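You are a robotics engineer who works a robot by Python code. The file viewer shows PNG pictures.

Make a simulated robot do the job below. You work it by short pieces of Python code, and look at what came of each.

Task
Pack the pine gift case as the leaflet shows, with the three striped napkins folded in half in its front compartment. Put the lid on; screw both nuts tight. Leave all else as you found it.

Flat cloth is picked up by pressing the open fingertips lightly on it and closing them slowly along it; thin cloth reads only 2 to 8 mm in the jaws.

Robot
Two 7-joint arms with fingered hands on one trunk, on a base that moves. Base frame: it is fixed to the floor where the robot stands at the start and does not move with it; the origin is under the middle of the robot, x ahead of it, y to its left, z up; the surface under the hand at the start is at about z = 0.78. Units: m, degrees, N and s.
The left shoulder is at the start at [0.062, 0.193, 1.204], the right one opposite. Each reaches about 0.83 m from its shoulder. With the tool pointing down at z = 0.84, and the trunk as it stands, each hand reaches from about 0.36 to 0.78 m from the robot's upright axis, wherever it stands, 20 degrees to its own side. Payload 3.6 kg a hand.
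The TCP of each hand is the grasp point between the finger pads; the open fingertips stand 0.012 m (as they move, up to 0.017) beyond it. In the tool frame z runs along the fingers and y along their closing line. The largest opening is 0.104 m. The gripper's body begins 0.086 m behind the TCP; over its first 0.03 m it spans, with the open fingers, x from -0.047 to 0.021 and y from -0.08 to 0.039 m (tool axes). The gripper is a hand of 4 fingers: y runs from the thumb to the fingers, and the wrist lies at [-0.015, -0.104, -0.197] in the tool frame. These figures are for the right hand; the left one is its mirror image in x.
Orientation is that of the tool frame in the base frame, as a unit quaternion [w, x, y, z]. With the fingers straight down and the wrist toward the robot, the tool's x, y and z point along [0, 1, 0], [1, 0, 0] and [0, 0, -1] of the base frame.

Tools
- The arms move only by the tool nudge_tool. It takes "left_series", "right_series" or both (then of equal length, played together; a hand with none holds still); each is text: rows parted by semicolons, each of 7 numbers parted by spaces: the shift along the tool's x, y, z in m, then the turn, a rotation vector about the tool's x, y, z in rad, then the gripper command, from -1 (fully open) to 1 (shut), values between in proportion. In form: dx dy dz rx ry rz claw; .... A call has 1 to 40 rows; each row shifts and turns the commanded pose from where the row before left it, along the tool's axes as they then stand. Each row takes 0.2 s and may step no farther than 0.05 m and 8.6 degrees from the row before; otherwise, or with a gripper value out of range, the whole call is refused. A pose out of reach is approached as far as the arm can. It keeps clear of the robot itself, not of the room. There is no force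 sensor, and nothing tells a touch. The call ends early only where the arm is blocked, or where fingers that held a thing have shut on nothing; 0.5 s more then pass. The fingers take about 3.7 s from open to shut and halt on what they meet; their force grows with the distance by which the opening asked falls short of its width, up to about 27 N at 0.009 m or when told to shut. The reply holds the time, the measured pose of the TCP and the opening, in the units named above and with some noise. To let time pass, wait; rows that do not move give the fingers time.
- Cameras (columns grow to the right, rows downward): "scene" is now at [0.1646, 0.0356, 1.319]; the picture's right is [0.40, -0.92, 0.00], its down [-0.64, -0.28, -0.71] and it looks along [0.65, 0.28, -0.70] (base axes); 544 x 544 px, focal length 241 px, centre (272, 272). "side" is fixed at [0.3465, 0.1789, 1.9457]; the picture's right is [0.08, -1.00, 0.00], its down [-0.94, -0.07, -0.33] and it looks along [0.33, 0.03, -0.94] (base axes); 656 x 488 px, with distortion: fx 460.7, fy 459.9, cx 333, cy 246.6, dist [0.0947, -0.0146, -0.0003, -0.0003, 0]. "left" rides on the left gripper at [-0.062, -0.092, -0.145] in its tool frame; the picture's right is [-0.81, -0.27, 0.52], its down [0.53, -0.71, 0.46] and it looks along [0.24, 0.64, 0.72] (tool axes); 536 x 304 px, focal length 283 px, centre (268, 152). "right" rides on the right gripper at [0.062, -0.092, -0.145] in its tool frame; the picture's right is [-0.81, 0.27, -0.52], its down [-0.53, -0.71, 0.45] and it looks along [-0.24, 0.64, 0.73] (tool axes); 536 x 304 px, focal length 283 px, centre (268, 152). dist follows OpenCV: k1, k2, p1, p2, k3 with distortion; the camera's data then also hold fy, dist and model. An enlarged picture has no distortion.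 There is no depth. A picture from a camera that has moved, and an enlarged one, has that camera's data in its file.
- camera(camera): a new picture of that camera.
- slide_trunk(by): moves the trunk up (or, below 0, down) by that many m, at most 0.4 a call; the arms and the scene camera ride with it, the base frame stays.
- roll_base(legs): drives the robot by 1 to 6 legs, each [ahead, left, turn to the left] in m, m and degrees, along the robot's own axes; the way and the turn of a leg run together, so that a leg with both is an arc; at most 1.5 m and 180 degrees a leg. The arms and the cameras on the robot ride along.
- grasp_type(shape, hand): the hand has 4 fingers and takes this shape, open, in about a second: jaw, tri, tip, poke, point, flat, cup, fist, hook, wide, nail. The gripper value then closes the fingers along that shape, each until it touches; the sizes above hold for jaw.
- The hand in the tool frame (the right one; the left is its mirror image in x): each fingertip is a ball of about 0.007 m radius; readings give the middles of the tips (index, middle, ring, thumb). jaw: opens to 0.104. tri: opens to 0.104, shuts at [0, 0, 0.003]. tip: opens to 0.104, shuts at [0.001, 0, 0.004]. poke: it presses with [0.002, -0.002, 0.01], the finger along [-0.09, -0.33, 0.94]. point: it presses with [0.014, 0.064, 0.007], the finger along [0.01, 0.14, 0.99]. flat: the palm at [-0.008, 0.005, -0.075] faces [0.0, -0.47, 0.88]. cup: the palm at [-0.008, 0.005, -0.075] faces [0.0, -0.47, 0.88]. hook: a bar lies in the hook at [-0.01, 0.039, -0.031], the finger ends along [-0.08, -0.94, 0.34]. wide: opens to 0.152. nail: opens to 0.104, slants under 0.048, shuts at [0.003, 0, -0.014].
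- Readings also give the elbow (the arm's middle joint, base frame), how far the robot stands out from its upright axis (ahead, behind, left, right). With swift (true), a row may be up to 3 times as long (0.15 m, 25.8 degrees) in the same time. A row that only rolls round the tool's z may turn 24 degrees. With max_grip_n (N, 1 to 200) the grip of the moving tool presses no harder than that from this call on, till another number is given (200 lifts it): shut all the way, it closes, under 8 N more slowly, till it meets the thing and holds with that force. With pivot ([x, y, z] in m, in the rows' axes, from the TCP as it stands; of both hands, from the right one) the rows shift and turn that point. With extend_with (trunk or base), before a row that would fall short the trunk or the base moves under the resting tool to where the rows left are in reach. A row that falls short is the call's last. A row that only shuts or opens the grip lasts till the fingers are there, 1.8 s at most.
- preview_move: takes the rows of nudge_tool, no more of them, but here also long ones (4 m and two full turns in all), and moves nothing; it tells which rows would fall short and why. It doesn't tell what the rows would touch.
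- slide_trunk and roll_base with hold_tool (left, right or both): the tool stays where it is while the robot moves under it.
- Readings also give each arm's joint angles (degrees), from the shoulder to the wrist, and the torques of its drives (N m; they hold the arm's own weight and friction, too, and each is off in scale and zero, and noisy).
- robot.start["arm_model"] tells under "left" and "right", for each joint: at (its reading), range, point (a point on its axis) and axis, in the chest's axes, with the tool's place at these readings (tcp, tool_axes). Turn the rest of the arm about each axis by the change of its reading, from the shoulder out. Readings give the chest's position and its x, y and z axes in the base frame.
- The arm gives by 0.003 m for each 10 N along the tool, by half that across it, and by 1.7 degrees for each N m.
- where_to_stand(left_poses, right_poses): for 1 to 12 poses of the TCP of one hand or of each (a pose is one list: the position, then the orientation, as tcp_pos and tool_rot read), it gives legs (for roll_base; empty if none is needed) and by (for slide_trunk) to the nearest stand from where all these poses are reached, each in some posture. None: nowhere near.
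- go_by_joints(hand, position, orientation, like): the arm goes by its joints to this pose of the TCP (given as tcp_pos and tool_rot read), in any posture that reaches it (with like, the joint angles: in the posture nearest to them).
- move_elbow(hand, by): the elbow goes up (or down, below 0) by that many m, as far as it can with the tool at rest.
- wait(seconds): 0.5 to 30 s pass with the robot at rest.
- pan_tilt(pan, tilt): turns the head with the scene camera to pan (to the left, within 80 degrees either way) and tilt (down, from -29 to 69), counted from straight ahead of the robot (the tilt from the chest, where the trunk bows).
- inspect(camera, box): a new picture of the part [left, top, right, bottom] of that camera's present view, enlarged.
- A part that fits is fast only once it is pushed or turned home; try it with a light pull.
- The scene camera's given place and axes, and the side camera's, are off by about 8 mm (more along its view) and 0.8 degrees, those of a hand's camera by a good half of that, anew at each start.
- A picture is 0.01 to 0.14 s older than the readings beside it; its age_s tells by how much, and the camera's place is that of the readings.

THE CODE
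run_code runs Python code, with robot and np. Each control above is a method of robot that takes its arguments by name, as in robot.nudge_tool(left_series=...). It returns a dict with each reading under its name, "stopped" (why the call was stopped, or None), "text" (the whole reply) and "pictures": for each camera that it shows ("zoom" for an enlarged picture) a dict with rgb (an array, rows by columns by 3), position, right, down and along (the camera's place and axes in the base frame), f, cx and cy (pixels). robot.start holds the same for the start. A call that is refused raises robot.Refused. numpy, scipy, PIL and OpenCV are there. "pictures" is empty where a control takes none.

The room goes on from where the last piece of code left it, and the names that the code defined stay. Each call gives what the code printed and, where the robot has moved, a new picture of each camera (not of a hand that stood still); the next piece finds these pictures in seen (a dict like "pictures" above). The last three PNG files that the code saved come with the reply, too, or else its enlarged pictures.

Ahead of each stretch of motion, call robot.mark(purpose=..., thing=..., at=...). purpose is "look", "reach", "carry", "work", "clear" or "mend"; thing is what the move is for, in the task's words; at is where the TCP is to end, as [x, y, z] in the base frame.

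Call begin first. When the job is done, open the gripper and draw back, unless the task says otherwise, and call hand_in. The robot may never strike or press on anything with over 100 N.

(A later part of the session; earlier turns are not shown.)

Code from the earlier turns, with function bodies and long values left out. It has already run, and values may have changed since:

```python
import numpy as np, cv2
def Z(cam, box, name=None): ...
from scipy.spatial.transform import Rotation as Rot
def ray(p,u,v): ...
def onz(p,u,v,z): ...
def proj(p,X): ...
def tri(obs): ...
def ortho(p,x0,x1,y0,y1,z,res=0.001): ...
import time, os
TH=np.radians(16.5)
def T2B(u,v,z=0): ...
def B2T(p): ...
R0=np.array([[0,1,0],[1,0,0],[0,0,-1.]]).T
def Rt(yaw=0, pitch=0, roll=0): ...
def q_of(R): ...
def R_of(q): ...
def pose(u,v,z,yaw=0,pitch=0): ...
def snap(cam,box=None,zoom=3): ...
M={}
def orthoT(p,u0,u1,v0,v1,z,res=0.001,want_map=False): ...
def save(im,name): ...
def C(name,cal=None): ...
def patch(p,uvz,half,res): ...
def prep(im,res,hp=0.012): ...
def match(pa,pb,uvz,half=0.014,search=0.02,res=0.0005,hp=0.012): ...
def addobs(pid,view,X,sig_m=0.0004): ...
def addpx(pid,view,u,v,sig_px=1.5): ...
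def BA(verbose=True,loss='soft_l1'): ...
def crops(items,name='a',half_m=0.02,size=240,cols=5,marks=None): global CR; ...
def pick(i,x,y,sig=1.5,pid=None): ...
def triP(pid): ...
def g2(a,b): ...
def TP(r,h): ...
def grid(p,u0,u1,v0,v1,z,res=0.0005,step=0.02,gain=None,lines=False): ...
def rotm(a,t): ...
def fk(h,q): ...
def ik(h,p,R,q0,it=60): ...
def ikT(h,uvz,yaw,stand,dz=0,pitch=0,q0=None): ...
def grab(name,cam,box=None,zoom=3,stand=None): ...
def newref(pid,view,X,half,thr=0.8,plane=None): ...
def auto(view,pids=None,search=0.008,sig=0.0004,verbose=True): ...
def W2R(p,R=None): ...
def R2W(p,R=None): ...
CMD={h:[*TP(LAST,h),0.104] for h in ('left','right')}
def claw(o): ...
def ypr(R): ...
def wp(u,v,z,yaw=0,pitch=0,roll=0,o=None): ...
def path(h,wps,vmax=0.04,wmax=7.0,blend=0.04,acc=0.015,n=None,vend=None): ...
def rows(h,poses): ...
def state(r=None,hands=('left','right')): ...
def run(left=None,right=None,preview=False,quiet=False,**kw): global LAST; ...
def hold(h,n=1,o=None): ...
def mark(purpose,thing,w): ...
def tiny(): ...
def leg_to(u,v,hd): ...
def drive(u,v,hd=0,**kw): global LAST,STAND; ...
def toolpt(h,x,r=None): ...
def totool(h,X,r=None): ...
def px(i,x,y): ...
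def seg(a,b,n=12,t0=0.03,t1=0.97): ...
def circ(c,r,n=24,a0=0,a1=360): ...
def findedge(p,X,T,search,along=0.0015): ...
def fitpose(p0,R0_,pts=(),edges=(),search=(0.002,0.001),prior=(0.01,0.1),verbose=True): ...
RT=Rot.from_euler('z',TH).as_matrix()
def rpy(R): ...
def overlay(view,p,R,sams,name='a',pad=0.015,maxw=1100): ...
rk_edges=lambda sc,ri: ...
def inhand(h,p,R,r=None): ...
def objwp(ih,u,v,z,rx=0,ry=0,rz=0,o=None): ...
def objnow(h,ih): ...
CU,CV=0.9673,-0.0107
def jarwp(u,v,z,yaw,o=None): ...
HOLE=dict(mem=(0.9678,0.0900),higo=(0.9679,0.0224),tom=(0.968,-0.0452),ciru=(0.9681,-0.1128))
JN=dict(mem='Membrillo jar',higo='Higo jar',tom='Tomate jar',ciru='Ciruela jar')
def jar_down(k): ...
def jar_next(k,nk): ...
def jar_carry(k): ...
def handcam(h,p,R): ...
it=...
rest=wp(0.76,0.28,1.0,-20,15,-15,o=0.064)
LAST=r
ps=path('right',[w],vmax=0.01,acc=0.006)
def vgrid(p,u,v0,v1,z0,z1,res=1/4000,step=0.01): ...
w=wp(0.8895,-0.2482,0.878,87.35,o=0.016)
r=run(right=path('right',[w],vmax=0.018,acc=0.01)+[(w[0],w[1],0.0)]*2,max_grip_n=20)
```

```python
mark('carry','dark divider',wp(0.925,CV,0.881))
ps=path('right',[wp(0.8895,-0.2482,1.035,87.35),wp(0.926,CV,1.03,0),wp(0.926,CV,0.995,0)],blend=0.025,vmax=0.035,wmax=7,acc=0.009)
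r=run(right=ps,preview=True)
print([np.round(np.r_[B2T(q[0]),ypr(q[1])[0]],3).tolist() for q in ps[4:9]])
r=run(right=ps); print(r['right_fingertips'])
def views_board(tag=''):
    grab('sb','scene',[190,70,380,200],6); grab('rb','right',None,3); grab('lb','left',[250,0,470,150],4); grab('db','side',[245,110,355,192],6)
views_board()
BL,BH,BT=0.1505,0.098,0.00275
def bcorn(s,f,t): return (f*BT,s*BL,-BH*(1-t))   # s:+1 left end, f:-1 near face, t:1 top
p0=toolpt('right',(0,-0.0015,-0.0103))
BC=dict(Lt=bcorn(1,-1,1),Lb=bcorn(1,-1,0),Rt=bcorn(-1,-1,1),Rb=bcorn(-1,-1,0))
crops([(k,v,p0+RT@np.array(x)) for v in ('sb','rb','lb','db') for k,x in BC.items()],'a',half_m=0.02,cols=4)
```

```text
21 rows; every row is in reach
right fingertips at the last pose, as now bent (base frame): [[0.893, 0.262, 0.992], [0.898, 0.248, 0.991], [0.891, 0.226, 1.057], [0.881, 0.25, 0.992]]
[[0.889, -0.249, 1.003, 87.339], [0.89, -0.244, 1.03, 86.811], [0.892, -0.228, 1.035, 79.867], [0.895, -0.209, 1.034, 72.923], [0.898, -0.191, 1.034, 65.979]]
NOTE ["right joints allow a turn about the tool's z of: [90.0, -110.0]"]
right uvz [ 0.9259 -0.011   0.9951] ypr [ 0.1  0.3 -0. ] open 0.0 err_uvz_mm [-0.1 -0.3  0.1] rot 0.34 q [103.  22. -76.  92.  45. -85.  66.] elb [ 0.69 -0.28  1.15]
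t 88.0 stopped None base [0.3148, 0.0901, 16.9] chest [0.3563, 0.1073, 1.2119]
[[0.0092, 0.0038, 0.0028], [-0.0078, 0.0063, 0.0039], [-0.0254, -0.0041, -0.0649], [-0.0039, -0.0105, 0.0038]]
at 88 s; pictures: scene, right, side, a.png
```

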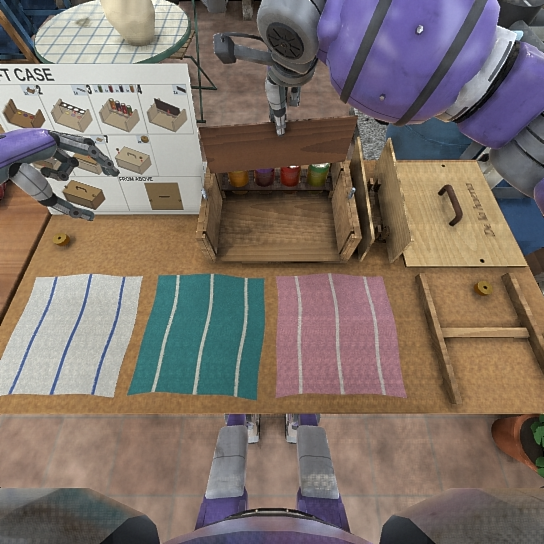

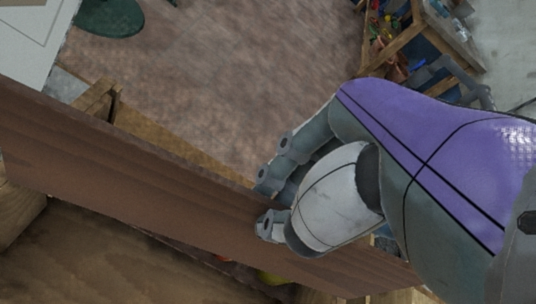

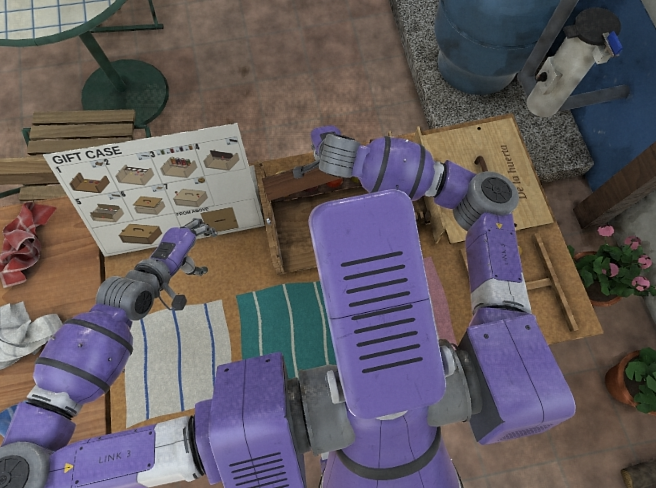

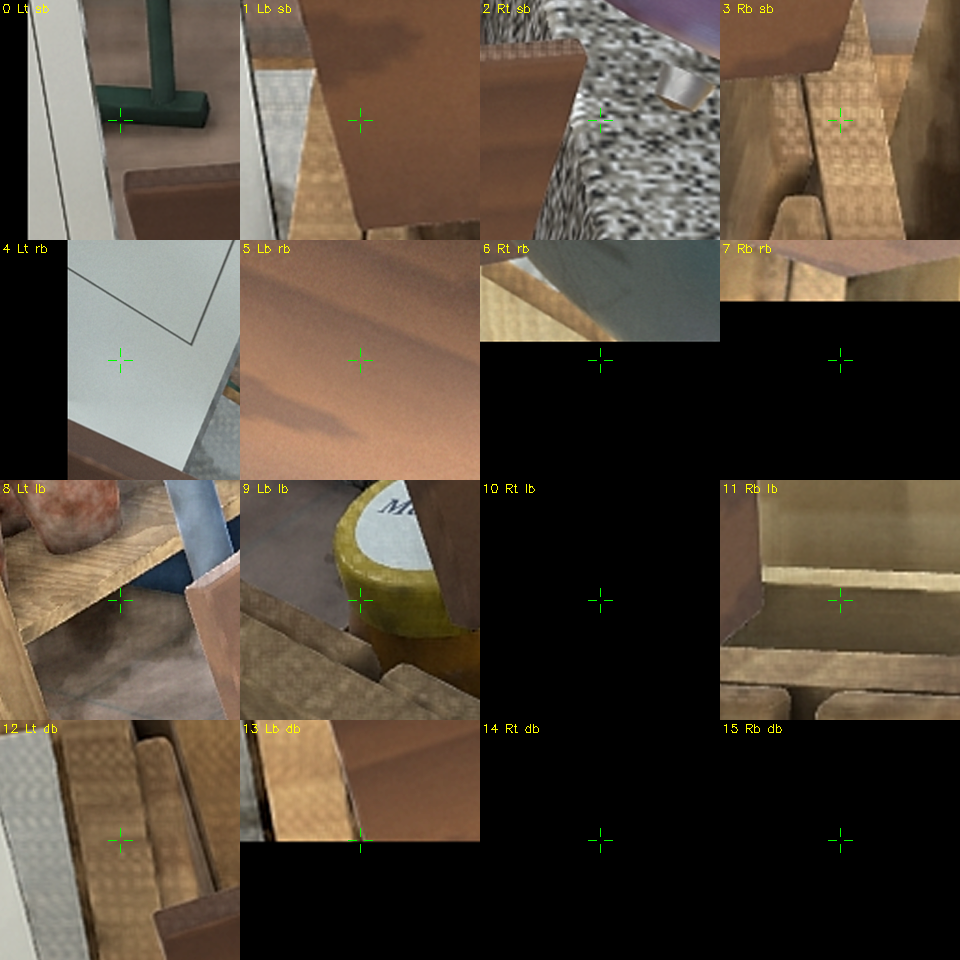

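```python
pts=[(BC['Lt'],*px(0,124,187)),(BC['Lb'],*px(1,359,229)),(BC['Rt'],*px(2,587,55)),(BC['Rb'],*px(3,833,69)),(BC['Lt'],*px(8,213,580)),(bcorn(1,1,1),*px(8,185,594)),(BC['Rb'],*px(11,762,613)),(BC['Lt'],*px(12,157,931))]
p,R=fitpose(p0,RT,pts,prior=(0.02,0.3)); print(B2T(p),rpy(R))
grab('db','side',[245,140,355,222],6)
def bd_edges(right_end=True):
    E=[('sb',seg(bcorn(1,-1,0),bcorn(-1,-1,0),24)),('sb',seg(bcorn(1,1,1),bcorn(-1,1,1),12,0.02,0.42)),('sb',seg(bcorn(1,1,1),bcorn(-1,1,1),8,0.6,0.98)),('sb',seg(bcorn(1,-1,1),bcorn(1,-1,0),10)),
       ('rb',seg(bcorn(1,1,1),bcorn(-1,1,1),14,0.02,0.42)),('rb',seg(bcorn(1,-1,0),bcorn(-1,-1,0),24,0.02,0.7)),
       ('lb',seg(bcorn(1,-1,0),bcorn(-1,-1,0),20)),('lb',seg(bcorn(1,1,1),bcorn(1,1,0),10)),('db',seg(bcorn(1,1,1),bcorn(-1,1,1),10,0.02,0.25)),('db',seg(bcorn(1,-1,0),bcorn(-1,-1,0),10,0.02,0.3))]
    if right_end: E+=[('sb',seg(bcorn(-1,-1,1),bcorn(-1,-1,0),10)),('lb',seg(bcorn(-1,-1,1),bcorn(-1,-1,0),8,0.5,0.97))]
    return E
p,R=fitpose(p,R,[],bd_edges(),search=(0.0015,0.001)); print(B2T(p),rpy(R),totool('right',p))
for k in ('Lb','Rb'): print(k,B2T(p+R@(np.array(BC[k])*[0,1,1])))
allb=sum([seg(bcorn(1,f,t),bcorn(-1,f,t),30) for f,t in [(1,1),(-1,1),(-1,0)]],[])+sum([seg(bcorn(s,f,1),bcorn(s,f,0),10) for s,f in [(1,-1),(-1,-1),(1,1)]],[])
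overlay('sb',p,R,allb,'a',pad=0.03); overlay('lb',p,R,allb,'b',pad=0.04); overlay('rb',p,R,allb,'c')
```

```text
pts res mm [ 0.3 -0.2  0.1 -0.1 -0.3 -0.  -0.4  0.5 -0.8  1.  -0.  -1.1 -0.2 -0.7  0.9  0.6]

[ 0.9246 -0.0135  1.0052] [0.98 4.09 7.95]
pts res mm []
sb n23 -0.09±0.27 | sb n12 0.00±0.04 | sb n8 -0.00±0.08 | sb n10 -0.00±0.09 | rb n14 -0.00±0.09 | rb n24 -0.05±0.18 | lb n20 0.06±0.21 | lb n10 -0.12±0.31 | db n10 -0.02±0.09 | db n10 0.17±0.07 | sb n9 0.25±0.41 | lb n7 -0.23±0.56
[ 0.9238 -0.013   1.0052] [0.71 3.67 7.73] [-0.002  -0.002  -0.0101]
Lb [0.8973 0.1365 0.9092]
Rb [ 0.9376 -0.1618  0.9055]
at 88 s; pictures: a.png, b.png, c.png
```

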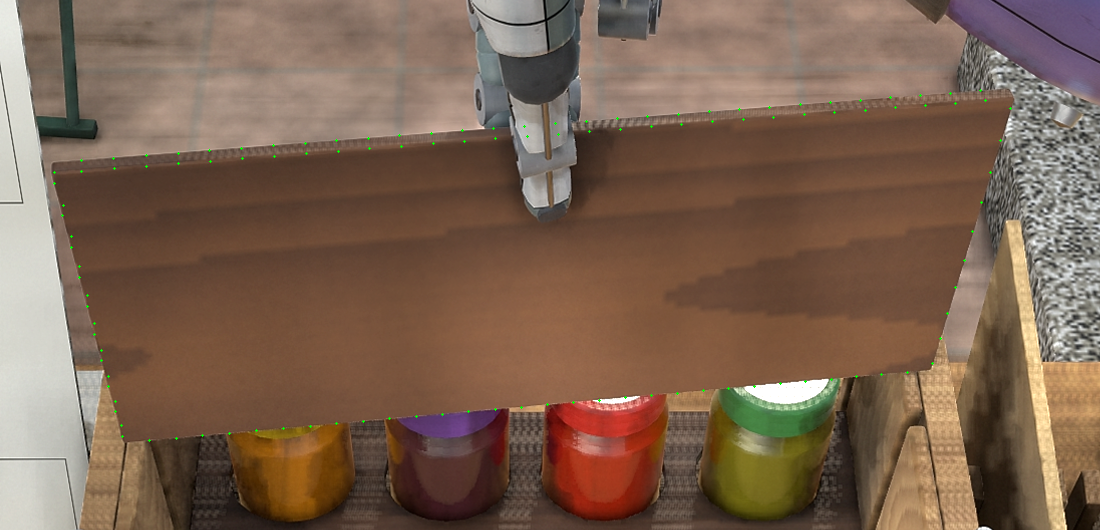

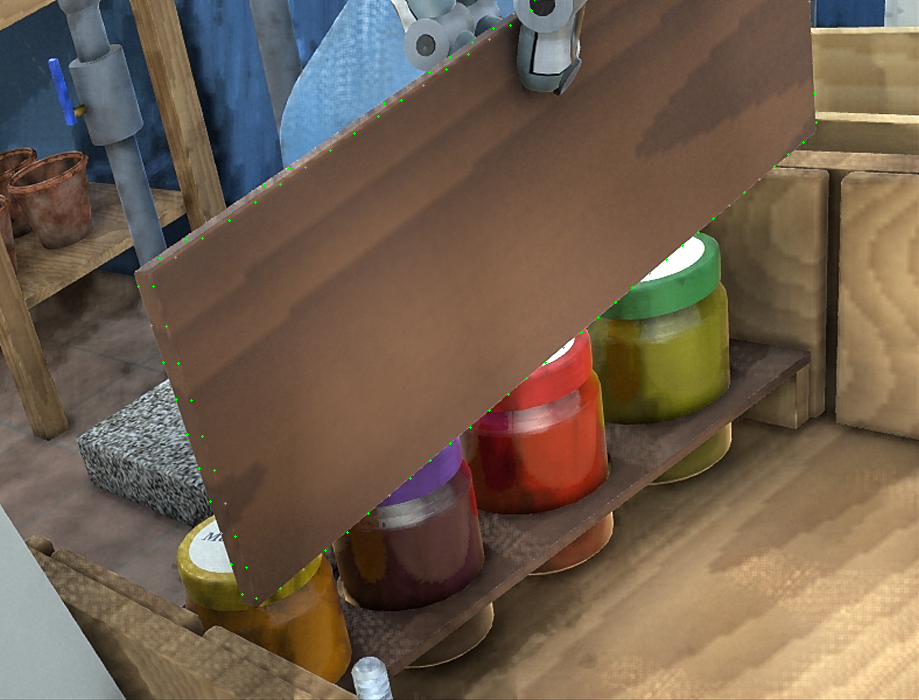

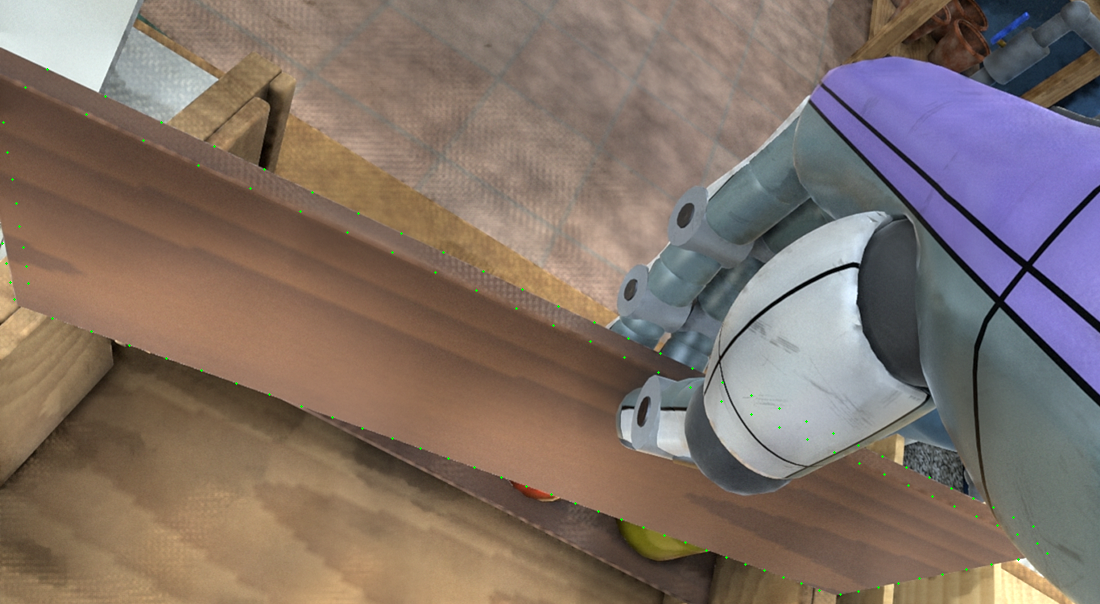

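```python
def ugrid(p,v,u0,u1,z0,z1,res=1/8000,step=0.005):
    us=np.arange(u0,u1,res); zs=np.arange(z1,z0,-res); Zz,U=np.meshgrid(zs,us,indexing='ij')
    X=np.stack([U*np.cos(TH)-v*np.sin(TH),U*np.sin(TH)+v*np.cos(TH),Zz],-1).reshape(-1,3); uv=proj(p,X).astype(np.float32)
    im=cv2.remap(p['rgb'],uv[:,0].reshape(U.shape),uv[:,1].reshape(U.shape),cv2.INTER_CUBIC)
    im=np.clip(im.astype(float)*min(2.5,220/max(1,np.percentile(im,99.5))),0,255).astype(np.uint8)
    for z in np.arange(np.ceil(z0/step)*step,z1,step):
        y=int(round((z1-z)/res)); cv2.putText(im,f'{z:.3f}',(2,y+4),cv2.FONT_HERSHEY_SIMPLEX,0.3,(0,255,255),1)
        for u in np.arange(np.ceil(u0/step)*step,u1,step): cv2.circle(im,(int(round((u-u0)/res)),y),1,(0,255,255),-1)
    for u in np.arange(np.ceil(u0/step)*step,u1,step): cv2.putText(im,f'{u:.3f}',(int(round((u-u0)/res))-14,12),cv2.FONT_HERSHEY_SIMPLEX,0.3,(0,255,255),1)
    return im
def slotsheet(u,items,name='a'):
    ims=[]
    for vw,v in items:
        im=ugrid(C(vw),v,u-0.015,u+0.015,0.865,0.90); cv2.putText(im,f'{vw} {v}',(40,30),cv2.FONT_HERSHEY_SIMPLEX,0.4,(255,255,0),1); ims.append(im[:280,:240])
    return np.hstack(ims)
save(np.vstack([slotsheet(u,[('right7',0.134),('right8',0.134),('right4',0.134),('left4',-0.1555),('left3',-0.1555)]) for u in (0.925,1.01)]),'a')
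```

```text
at 88 s; pictures: a.png
```

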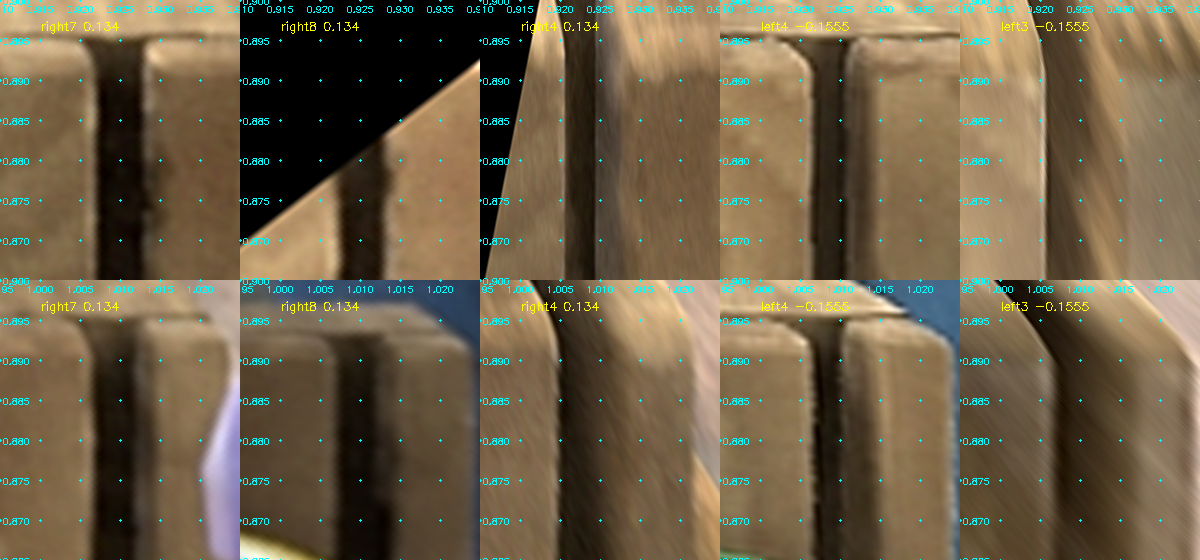

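```python
IH=inhand('right',p,R)
SU=dict(mid=0.9251,back=1.0100,front=0.7535)
def bfit(right_end=True,show=True):
    global IH
    views_board(); grab('db','side',[245,140,355,222],6)
    p,R=objnow('right',IH); print('pred',B2T(p),rpy(R))
    p,R=fitpose(p,R,[],bd_edges(right_end),search=(0.003,0.0015,0.001)); print('fit',B2T(p),rpy(R),totool('right',p))
    for k in ('Lb','Rb'): print(k,B2T(p+R@(np.array(BC[k])*[0,1,1])))
    IH=inhand('right',p,R)
    if show: overlay('sb',p,R,allb,'a',pad=0.03); overlay('lb',p,R,allb,'b',pad=0.04)
    return p,R
w=objwp(IH,SU['mid'],CV,0.892+0.005+BH,0,0,0.05)
r=run(right=path('right',[w],vmax=0.01,wmax=3,acc=0.005)); print(r['right_fingertips'])
p,R=bfit()
```

```text
NOTE ["right joints allow a turn about the tool's z of: [90.0, -130.0]"]
right uvz [ 0.9274 -0.0089  0.9853] ypr [-7.3  4.1 -0. ] open 0.0015 err_uvz_mm [-0.7  0.3  0.2] rot 0.37 q [102.  20. -77.  93.  38. -89.  75.] elb [ 0.69 -0.27  1.14]
t 89.1 stopped None base [0.3148, 0.0901, 16.9] chest [0.3563, 0.1073, 1.2119]
[[0.0081, 0.0049, 0.0026], [-0.01, 0.0057, 0.0048], [-0.0254, -0.0041, -0.0649], [-0.0025, -0.0109, 0.0025]]
pred [ 0.9244 -0.0105  0.9952] [ 0.26 -0.05  0.3 ]
pts res mm []
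sb n23 0.09±0.67 | sb n12 -0.00±0.11 | sb n8 0.38±0.24 | sb n7 0.61±0.68 | rb n8 -0.47±0.43 | rb n15 -0.00±0.72 | lb n20 -0.13±0.26 | lb n2 -0.75±0.03 | db n9 -0.30±0.56 | db n8 -0.42±1.08 | sb n9 -0.36±0.94
fit [ 0.9209 -0.0148  0.9978] [ 1.69 -1.07 -0.28] [-0.0067 -0.0048 -0.0128]
Lb [0.9234 0.1386 0.9043]
Rb [ 0.922  -0.1623  0.8954]
at 89 s; pictures: scene, right, side, a.png, b.png
```

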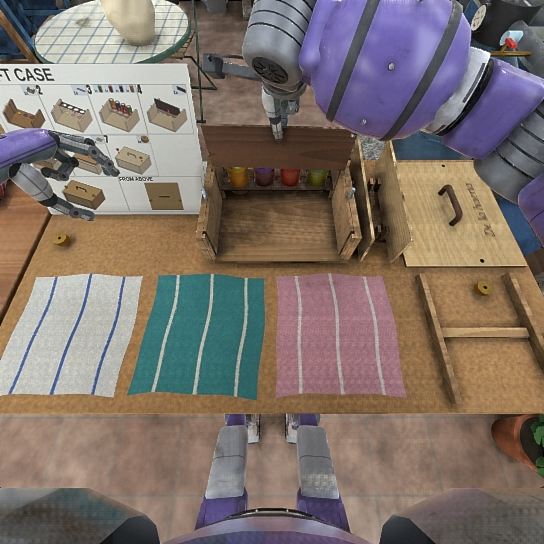

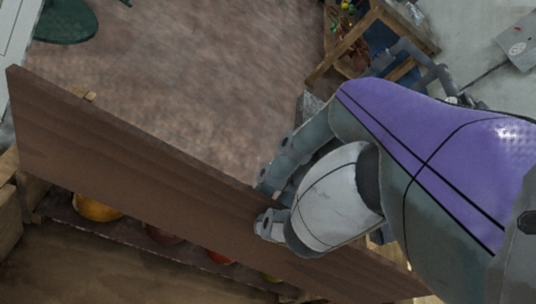

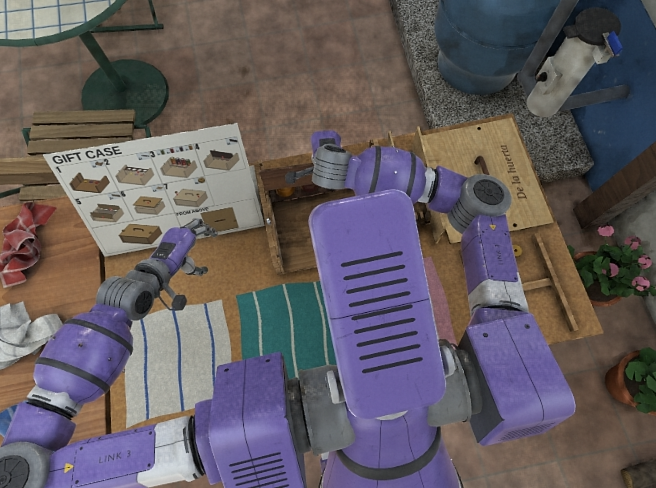

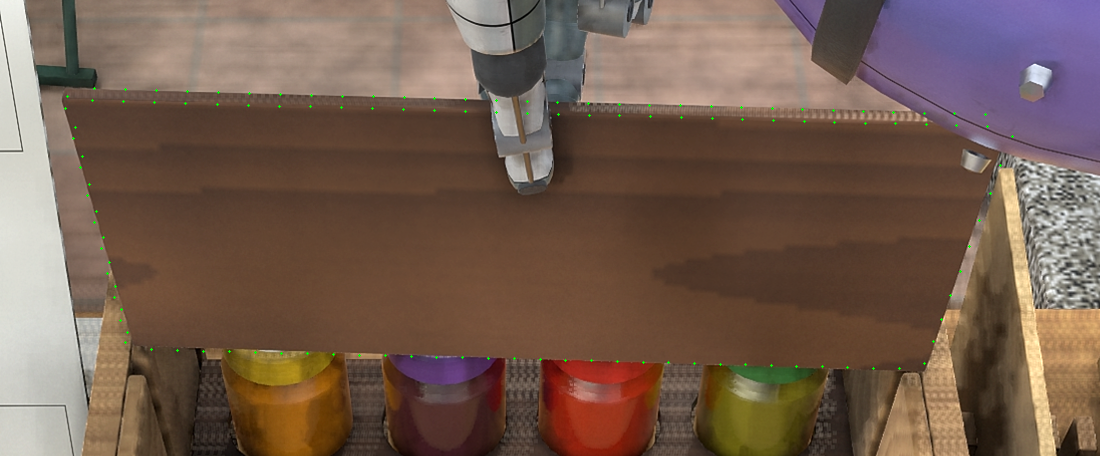

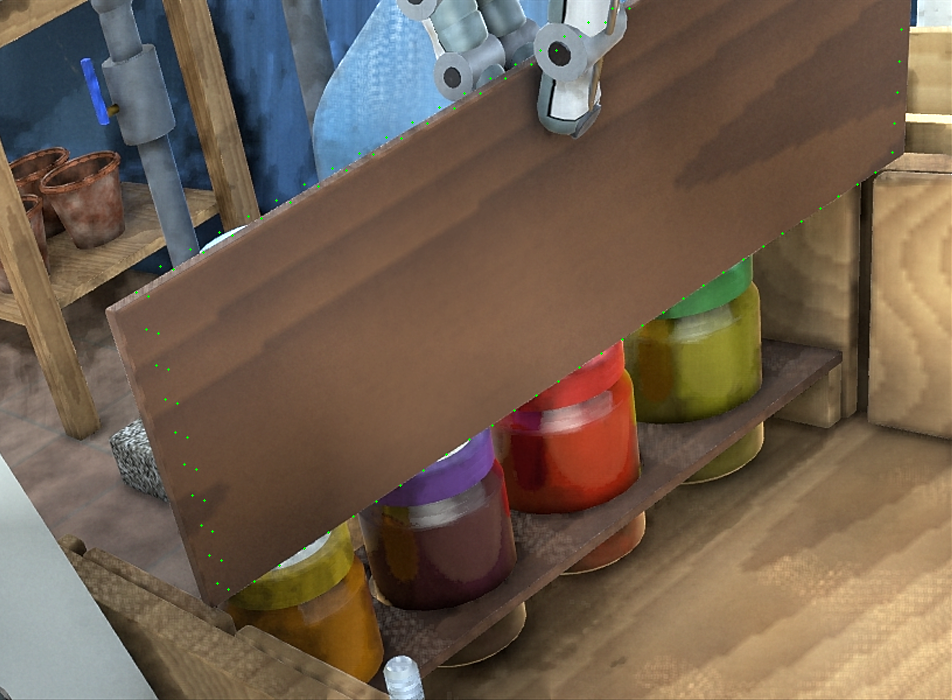

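```python
def bcrops(p,R,name='a',half=0.015):
    crops([(k,v,p+R@np.array(BC[k])) for k,v in [('Lt','sb'),('Lb','sb'),('Rb','sb'),('Lt','rb'),('Lb','rb'),('Lt','lb'),('Lb','lb'),('Rb','lb'),('Lt','db'),('Lb','db')]],name,half_m=half)
bcrops(p,R)
```

```text
at 89 s; pictures: a.png
```

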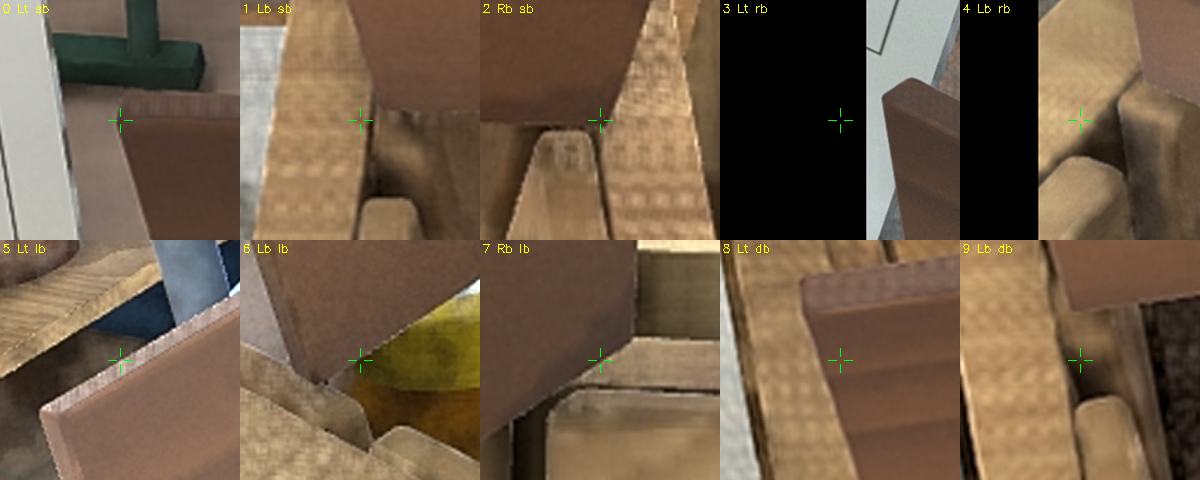

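```python
pts=[(BC['Lt'],*px(0,117,116)),(BC['Lb'],*px(1,378,110)),(BC['Rb'],*px(2,610,125)),(BC['Lt'],*px(3,881,95)),(BC['Lb'],*px(4,1143,81)),(BC['Lt'],*px(5,58,420)),(BC['Lb'],*px(6,323,385)),(BC['Rb'],*px(7,634,338)),(BC['Lt'],*px(8,804,313)),(BC['Lb'],*px(9,1072,311))]
p,R=fitpose(p,R,pts,prior=(0.02,0.3)); print(B2T(p),rpy(R))
p,R=fitpose(p,R,[],bd_edges(),search=(0.001,0.001)); print('fit',B2T(p),rpy(R),totool('right',p))
for k in ('Lb','Rb'): print(k,B2T(p+R@(np.array(BC[k])*[0,1,1])))
IH=inhand('right',p,R); print(Rot.from_matrix(IH[1].T@R0.T).as_euler('xyz',degrees=True))
overlay('sb',p,R,allb,'a',pad=0.03)
```

```text
pts res mm [ 0.   0.2  0.4 -0.1 -0.4 -0.   0.1 -0.2 -0.1 -0.1  0.3 -0.  -0.1 -0.1  0.1 -0.1 -0.2 -0.1  0.1  0.2]

[ 0.9254 -0.0107  0.9955] [-0.47 -0.31 -3.16]
pts res mm []
sb n24 -0.04±0.18 | sb n12 0.03±0.12 | sb n6 0.06±0.13 | sb n10 0.06±0.18 | rb n14 -0.11±0.07 | rb n24 -0.04±0.08 | lb n20 0.09±0.18 | lb n9 -0.31±0.10 | db n10 0.02±0.13 | db n10 0.03±0.18 | sb n9 0.49±0.12 | lb n6 -0.22±0.07
fit [ 0.9248 -0.0105  0.9954] [-0.42 -0.51 -3.2 ] [-0.002  -0.0016 -0.0102]
Lb [0.934  0.139  0.8963]
Rb [ 0.9172 -0.1616  0.8985]
[ 0.3777 -3.5211 -4.1451]
at 89 s; pictures: a.png
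```

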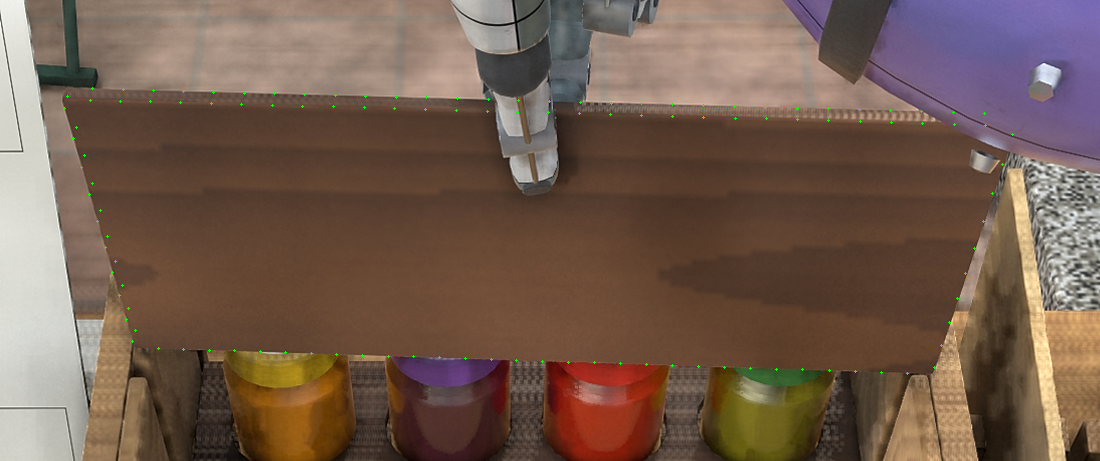

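```python
def bd_sil():
    return [('sb',seg(bcorn(1,1,1),bcorn(-1,1,1),10,0.05,0.42)),('rb',seg(bcorn(1,1,1),bcorn(-1,1,1),14,0.1,0.42)),('lb',seg(bcorn(1,1,1),bcorn(-1,1,1),10,0.02,0.3))]
def bfit(right_end=True,show=True,edges=None):
    global IH
    grab('sb','scene',[190,70,380,230],6); grab('rb','right',None,3); grab('lb','left',[250,0,500,200],4); grab('db','side',[245,140,355,222],6)
    p0,R0_=objnow('right',IH); print('pred',B2T(p0),rpy(R0_))
    E=edges or bd_edges(right_end); cams={v:C(v) for v,_ in E}; best=None
    tp,tR=R2W(*TP(LAST,'right')); piv=tp+tR@np.array([0,-0.002,0.003])
    for dz in (0,-1,1,-2,2,-3.2,3.2,-4.5,4.5):
        Q=Rot.from_euler('z',dz,degrees=True).as_matrix()
        p,R=fitpose(piv+Q@(p0-piv),Q@R0_,[],E,search=(0.0025,0.0012),verbose=False)
        n=0;tot=0
        for v,sam in E:
            for m,t in sam:
                tot+=1; e=findedge(cams[v],p+R@m,R@t,0.001)
                if e and abs((proj(cams[v],p+R@m)[0]-e[0])@e[1])/e[2]<0.0004: n+=1
        if best is None or n>best[0]: best=(n,tot,p,R)
        if n>0.8*tot: break
    n,tot,p,R=best; p,R=fitpose(p,R,[],E,search=(0.001,)); print('fit',n,'/',tot,B2T(p),rpy(R),totool('right',p))
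    for k in ('Lb','Rb'): print(k,B2T(p+R@(np.array(BC[k])*[0,1,1])))
    IH=inhand('right',p,R); print('in hand',Rot.from_matrix(R0@IH[1]).as_euler('xyz',degrees=True))
    if show: overlay('sb',p,R,allb,'a',pad=0.03)
    return p,R
w=objwp(IH,SU['mid'],CV,0.892+0.004+BH,0,0,0.05)
r=run(right=path('right',[w],vmax=0.004,wmax=0.8,acc=0.002)); print(r['right_fingertips'])
p,R=bfit()
```

```text
NOTE ["right joints allow a turn about the tool's z of: [90.0, -120.0]"]
right uvz [ 0.9272 -0.0086  0.9847] ypr [-3.7  3.5  0.4] open 0.002 err_uvz_mm [-0.4  0.2  0.8] rot 0.36 q [101.  21. -77.  93.  39. -86.  72.] elb [ 0.68 -0.28  1.14]
t 90.7 stopped None base [0.3148, 0.0901, 16.9] chest [0.3563, 0.1073, 1.2119]
[[0.007, 0.0067, 0.0029], [-0.0105, 0.0052, 0.003], [-0.0254, -0.0041, -0.0649], [-0.0011, -0.0103, 0.0034]]
pred [ 0.9248 -0.0105  0.9948] [0.05 0.05 0.4 ]
pts res mm []
sb n14 -0.01±0.92 | sb n11 0.04±0.92 | sb n1 0.83±0.00 | sb n4 -0.55±0.92 | rb n5 -0.05±0.90 | rb n15 0.12±0.66 | lb n11 -0.06±1.02 | lb n4 0.42±0.84 | db n6 -0.03±0.84 | db n6 -0.11±0.50 | sb n1 0.23±0.00
fit 23 / 160 [ 0.9228 -0.0151  0.996 ] [ 1.68 -0.08 -1.33] [-0.0067 -0.0032 -0.0116]
Lb [0.9265 0.1381 0.9025]
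Rb [ 0.9195 -0.1626  0.8937]
in hand [1.4032 3.4109 2.395 ]
at 91 s; pictures: scene, right, side, a.png
```

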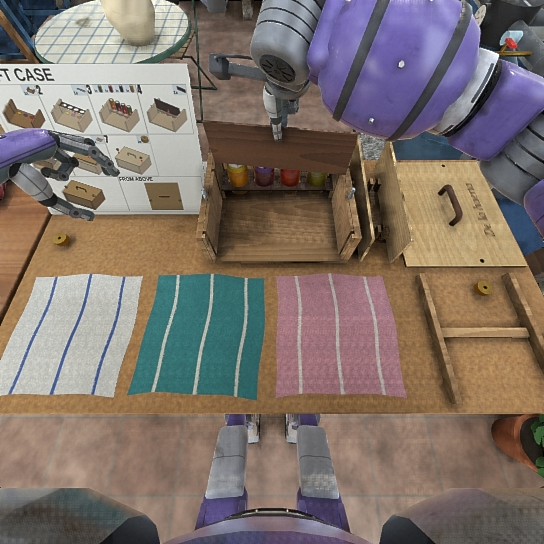

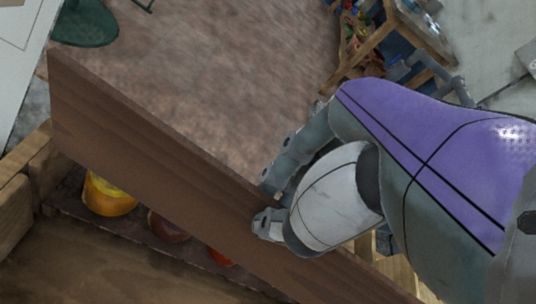

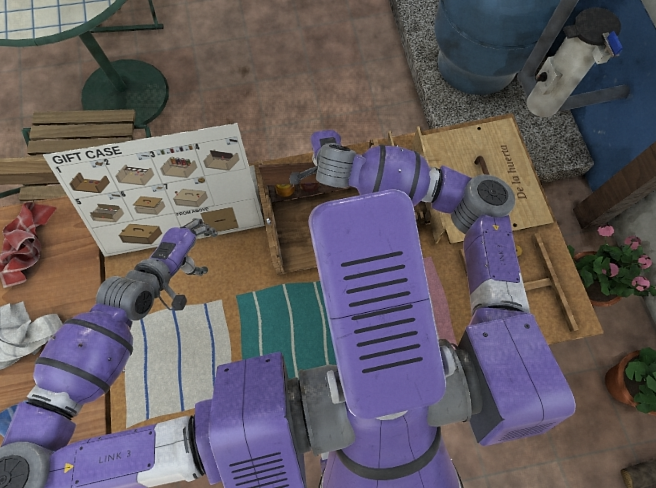

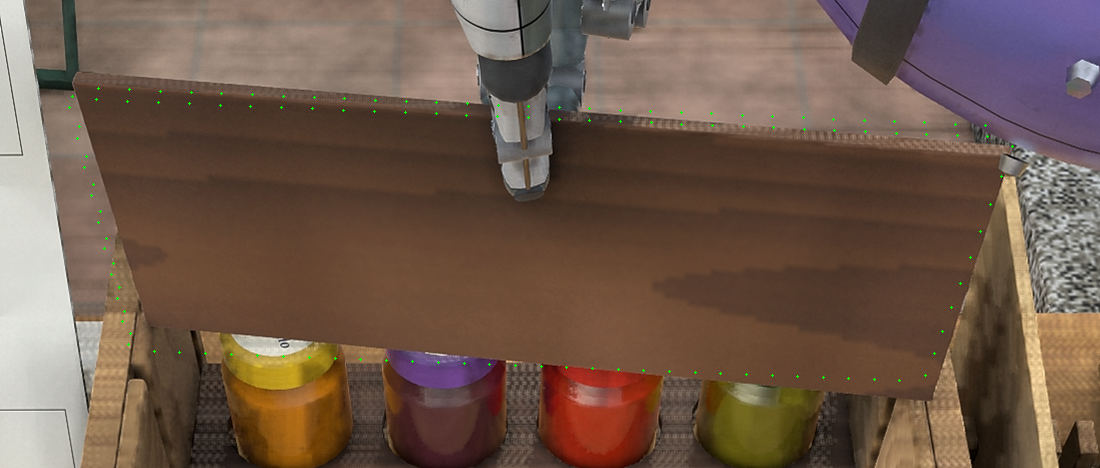

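```python
def bsolve(right_end=True,show=True,edges=None,p0=None,R0_=None,span=10):
    global IH
    if p0 is None: p0,R0_=objnow('right',IH)
    E=edges or bd_edges(right_end); cams={v:C(v) for v,_ in E}; best=None
    tp,tR=R2W(*TP(LAST,'right')); piv=tp+tR@np.array([0,-0.002,0.003])
    for dz in sorted(np.arange(-span,span+0.1,1.0),key=abs):
        Q=Rot.from_euler('z',dz,degrees=True).as_matrix()
        p,R=fitpose(piv+Q@(p0-piv),Q@R0_,[],E,search=(0.0025,0.0012),verbose=False)
        n=0;tot=0
        for v,sam in E:
            for m,t in sam:
                tot+=1; e=findedge(cams[v],p+R@m,R@t,0.001)
                if e and abs((proj(cams[v],p+R@m)[0]-e[0])@e[1])/e[2]<0.0004: n+=1
        if best is None or n>best[0]: best=(n,tot,p,R)
        if n>0.7*tot: break
    n,tot,p,R=best; p,R=fitpose(p,R,[],E,search=(0.001,)); print('fit',n,'/',tot,B2T(p),rpy(R),totool('right',p))
    for k in ('Lb','Rb'): print(k,B2T(p+R@(np.array(BC[k])*[0,1,1])))
    if n>0.4*tot: IH=inhand('right',p,R)
    print('in hand',Rot.from_matrix(R0@IH[1]).as_euler('xyz',degrees=True))
    if show: overlay('sb',p,R,allb,'a',pad=0.03)
    return p,R
def bfit(**kw):
    grab('sb','scene',[190,70,380,230],6); grab('rb','right',None,3); grab('lb','left',[250,0,500,200],4); grab('db','side',[245,140,355,222],6)
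    return bsolve(**kw)
t=time.time()
p,R=bsolve(p0=T2B(0.925,-0.0105,0.995),R0_=RT@Rot.from_euler('z',-8,degrees=True).as_matrix()); print(time.time()-t)
```

```text
pts res mm []
sb n24 0.03±0.20 | sb n12 -0.04±0.08 | sb n8 0.13±0.27 | sb n10 -0.01±0.10 | rb n14 -0.03±0.04 | rb n24 -0.05±0.11 | lb n20 0.13±0.15 | lb n10 -0.45±0.43 | db n10 0.01±0.06 | db n10 -0.03±0.51 | sb n10 0.66±0.35 | lb n7 -0.11±0.09
fit 135 / 160 [ 0.9246 -0.0097  0.9946] [-1.5  -1.43 -9.33] [-0.0012 -0.0019 -0.01  ]
Lb [0.9511 0.1358 0.8927]
Rb [ 0.9021 -0.1611  0.9006]
in hand [-2.2637  1.9811 -5.5984]
0.6646256446838379
at 91 s; pictures: a.png
```

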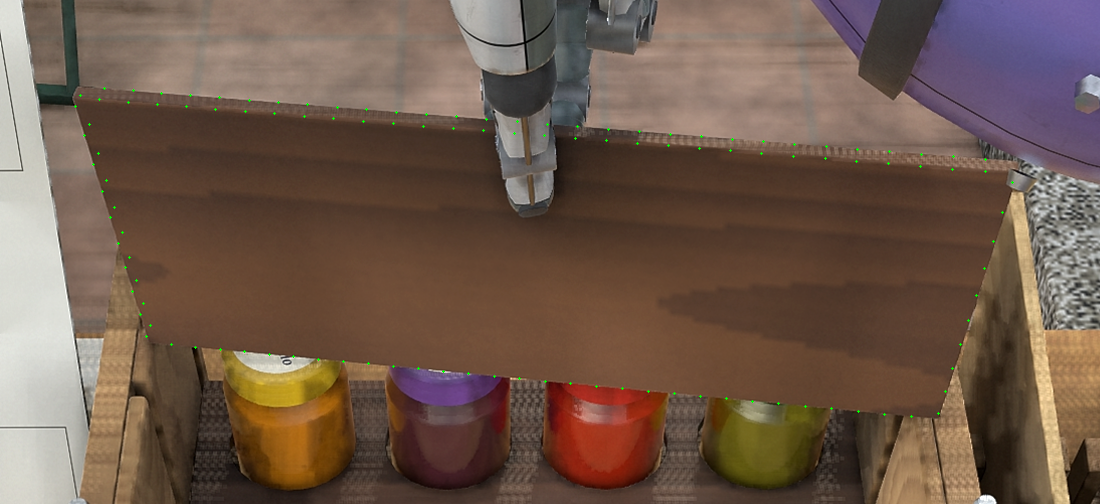

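```python
mark('mend','dark divider',wp(0.927,-0.0086,0.991))
c=CMD['right']; w=(c[0]+[0,0,0.006],c[1],None)
r=run(right=path('right',[w],vmax=0.005,acc=0.004),max_grip_n=8); print(r['right_fingertips'])
p,R=bfit(show=False,span=14)
r=robot.wait(seconds=1.0); LAST=r; print(r['time_s'],r['right_fingertips'])
p,R=bfit(span=14)
```

```text
NOTE ["right joints allow a turn about the tool's z of: [90.0, -120.0]"]
right uvz [ 0.9274 -0.0089  0.9902] ypr [-3.7  3.5  0.4] open 0.0018 err_uvz_mm [-0.1 -0.1  0.3] rot 0.36 q [102.  21. -76.  93.  39. -86.  72.] elb [ 0.68 -0.28  1.14]
t 91.6 stopped None base [0.3148, 0.0901, 16.9] chest [0.3563, 0.1072, 1.2119]
[[0.008, 0.0068, 0.0029], [-0.0079, 0.0052, 0.0028], [-0.0254, -0.0041, -0.0649], [0.0007, -0.0097, 0.0024]]
pts res mm []
sb n22 0.00±0.28 | sb n12 -0.00±0.04 | sb n8 0.14±0.09 | sb n10 0.06±0.40 | rb n14 -0.17±0.07 | rb n24 -0.11±0.15 | lb n20 0.10±0.16 | lb n10 -0.47±0.42 | db n10 0.10±0.37 | db n7 0.21±0.13 | sb n10 0.65±0.10 | lb n7 -0.24±0.07
fit 130 / 160 [ 0.9243 -0.0081  0.9999] [  0.14  -2.53 -12.04] [ 0.0006 -0.0026 -0.0098]
Lb [0.9599 0.1384 0.9023]
Rb [ 0.8972 -0.156   0.9016]
in hand [-0.7882  0.8443 -8.2905]
92.6 [[0.0081, 0.0068, 0.0037], [-0.0092, 0.0048, 0.0027], [-0.0254, -0.0041, -0.0649], [0.0007, -0.0097, 0.0024]]
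pts res mm []
sb n24 0.03±0.54 | sb n12 -0.05±0.07 | sb n8 0.13±0.36 | sb n10 -0.04±0.35 | rb n14 -0.14±0.06 | rb n24 -0.12±0.14 | lb n20 0.07±0.15 | lb n10 -0.73±0.53 | db n10 0.12±0.07 | db n8 0.20±0.17 | sb n10 0.50±0.05 | lb n7 -0.12±0.06
fit 131 / 160 [ 0.9247 -0.0082  0.9995] [ -1.05  -2.14 -12.04] [ 0.0003 -0.0021 -0.0096]
Lb [0.9594 0.1364 0.8989]
Rb [ 0.8964 -0.1579  0.9044]
in hand [-1.9785  1.2302 -8.2952]
at 93 s; pictures: scene, right, side, a.png
```

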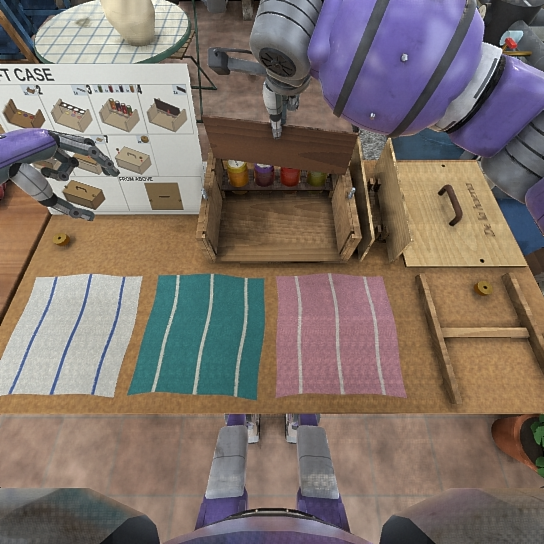

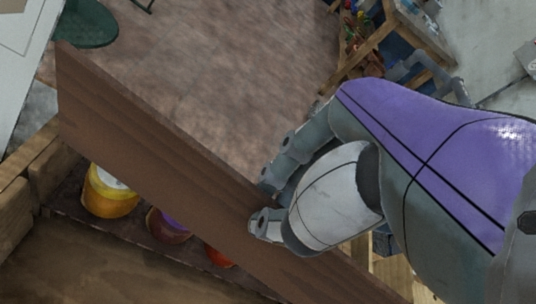

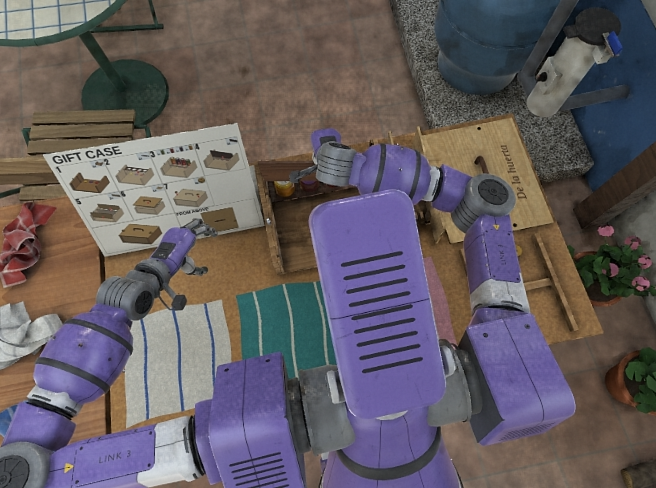

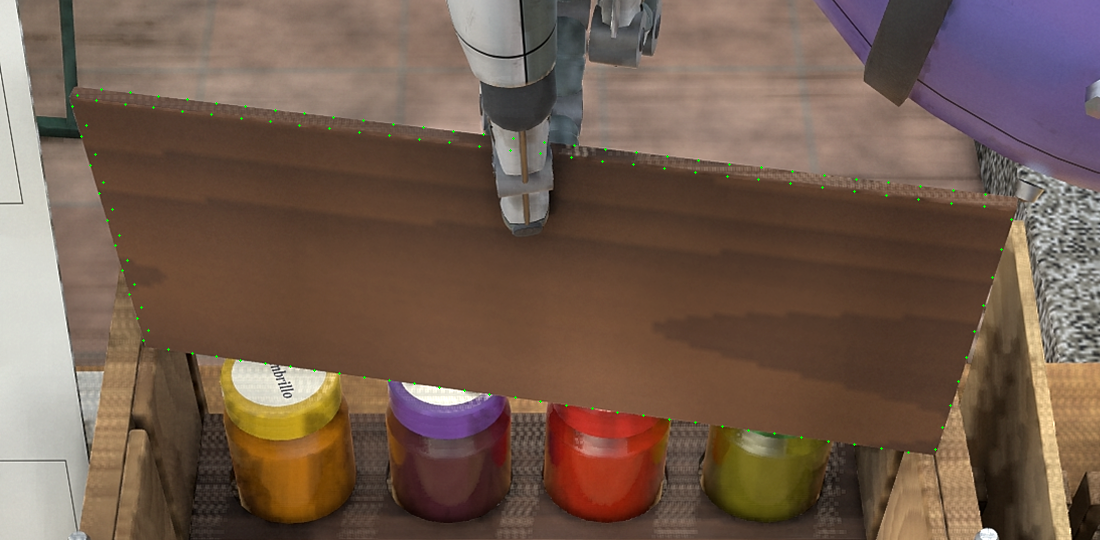

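```python
mark('carry','dark divider',wp(0.925,CV,0.881))
w=objwp(IH,SU['mid'],CV,0.892+0.006+BH,0,0,0.05)
r=run(right=path('right',[w],vmax=0.01,wmax=3,acc=0.004)); print(r['right_fingertips'])
p,R=bfit(span=14)
```

```text
NOTE ["right joints allow a turn about the tool's z of: [100.0, -110.0]"]
right uvz [ 0.9271 -0.011   0.9873] ypr [8.3 1.8 1.8] open 0.0003 err_uvz_mm [-0.4 -0.6  0.8] rot 0.32 q [101.  25. -76.  94.  46. -77.  60.] elb [ 0.68 -0.3   1.14]
t 94.0 stopped None base [0.3148, 0.0901, 16.9] chest [0.3562, 0.1071, 1.2125]
[[0.0093, 0.0071, 0.0036], [-0.0073, 0.0063, 0.0035], [-0.0254, -0.0041, -0.0649], [-0.0003, -0.01, 0.0034]]
pts res mm []
sb n24 -0.21±0.31 | sb n12 0.11±0.06 | sb n8 -0.01±0.09 | sb n10 -0.01±0.09 | rb n14 -0.15±0.31 | rb n24 0.03±0.16 | lb n20 0.14±0.17 | lb n9 -0.19±0.37 | db n10 0.08±0.14 | db n9 -0.06±0.13 | sb n10 0.18±0.48 | lb n3 -0.15±0.92
fit 127 / 160 [ 0.9243 -0.0108  0.9967] [ 1.96 -0.34  5.02] [ 0.0008 -0.0024 -0.0094]
Lb [0.9114 0.1424 0.9039]
Rb [ 0.9378 -0.1573  0.8936]
in hand [ 0.0201  1.3685 -3.3514]
at 94 s; pictures: scene, right, side, a.png
```

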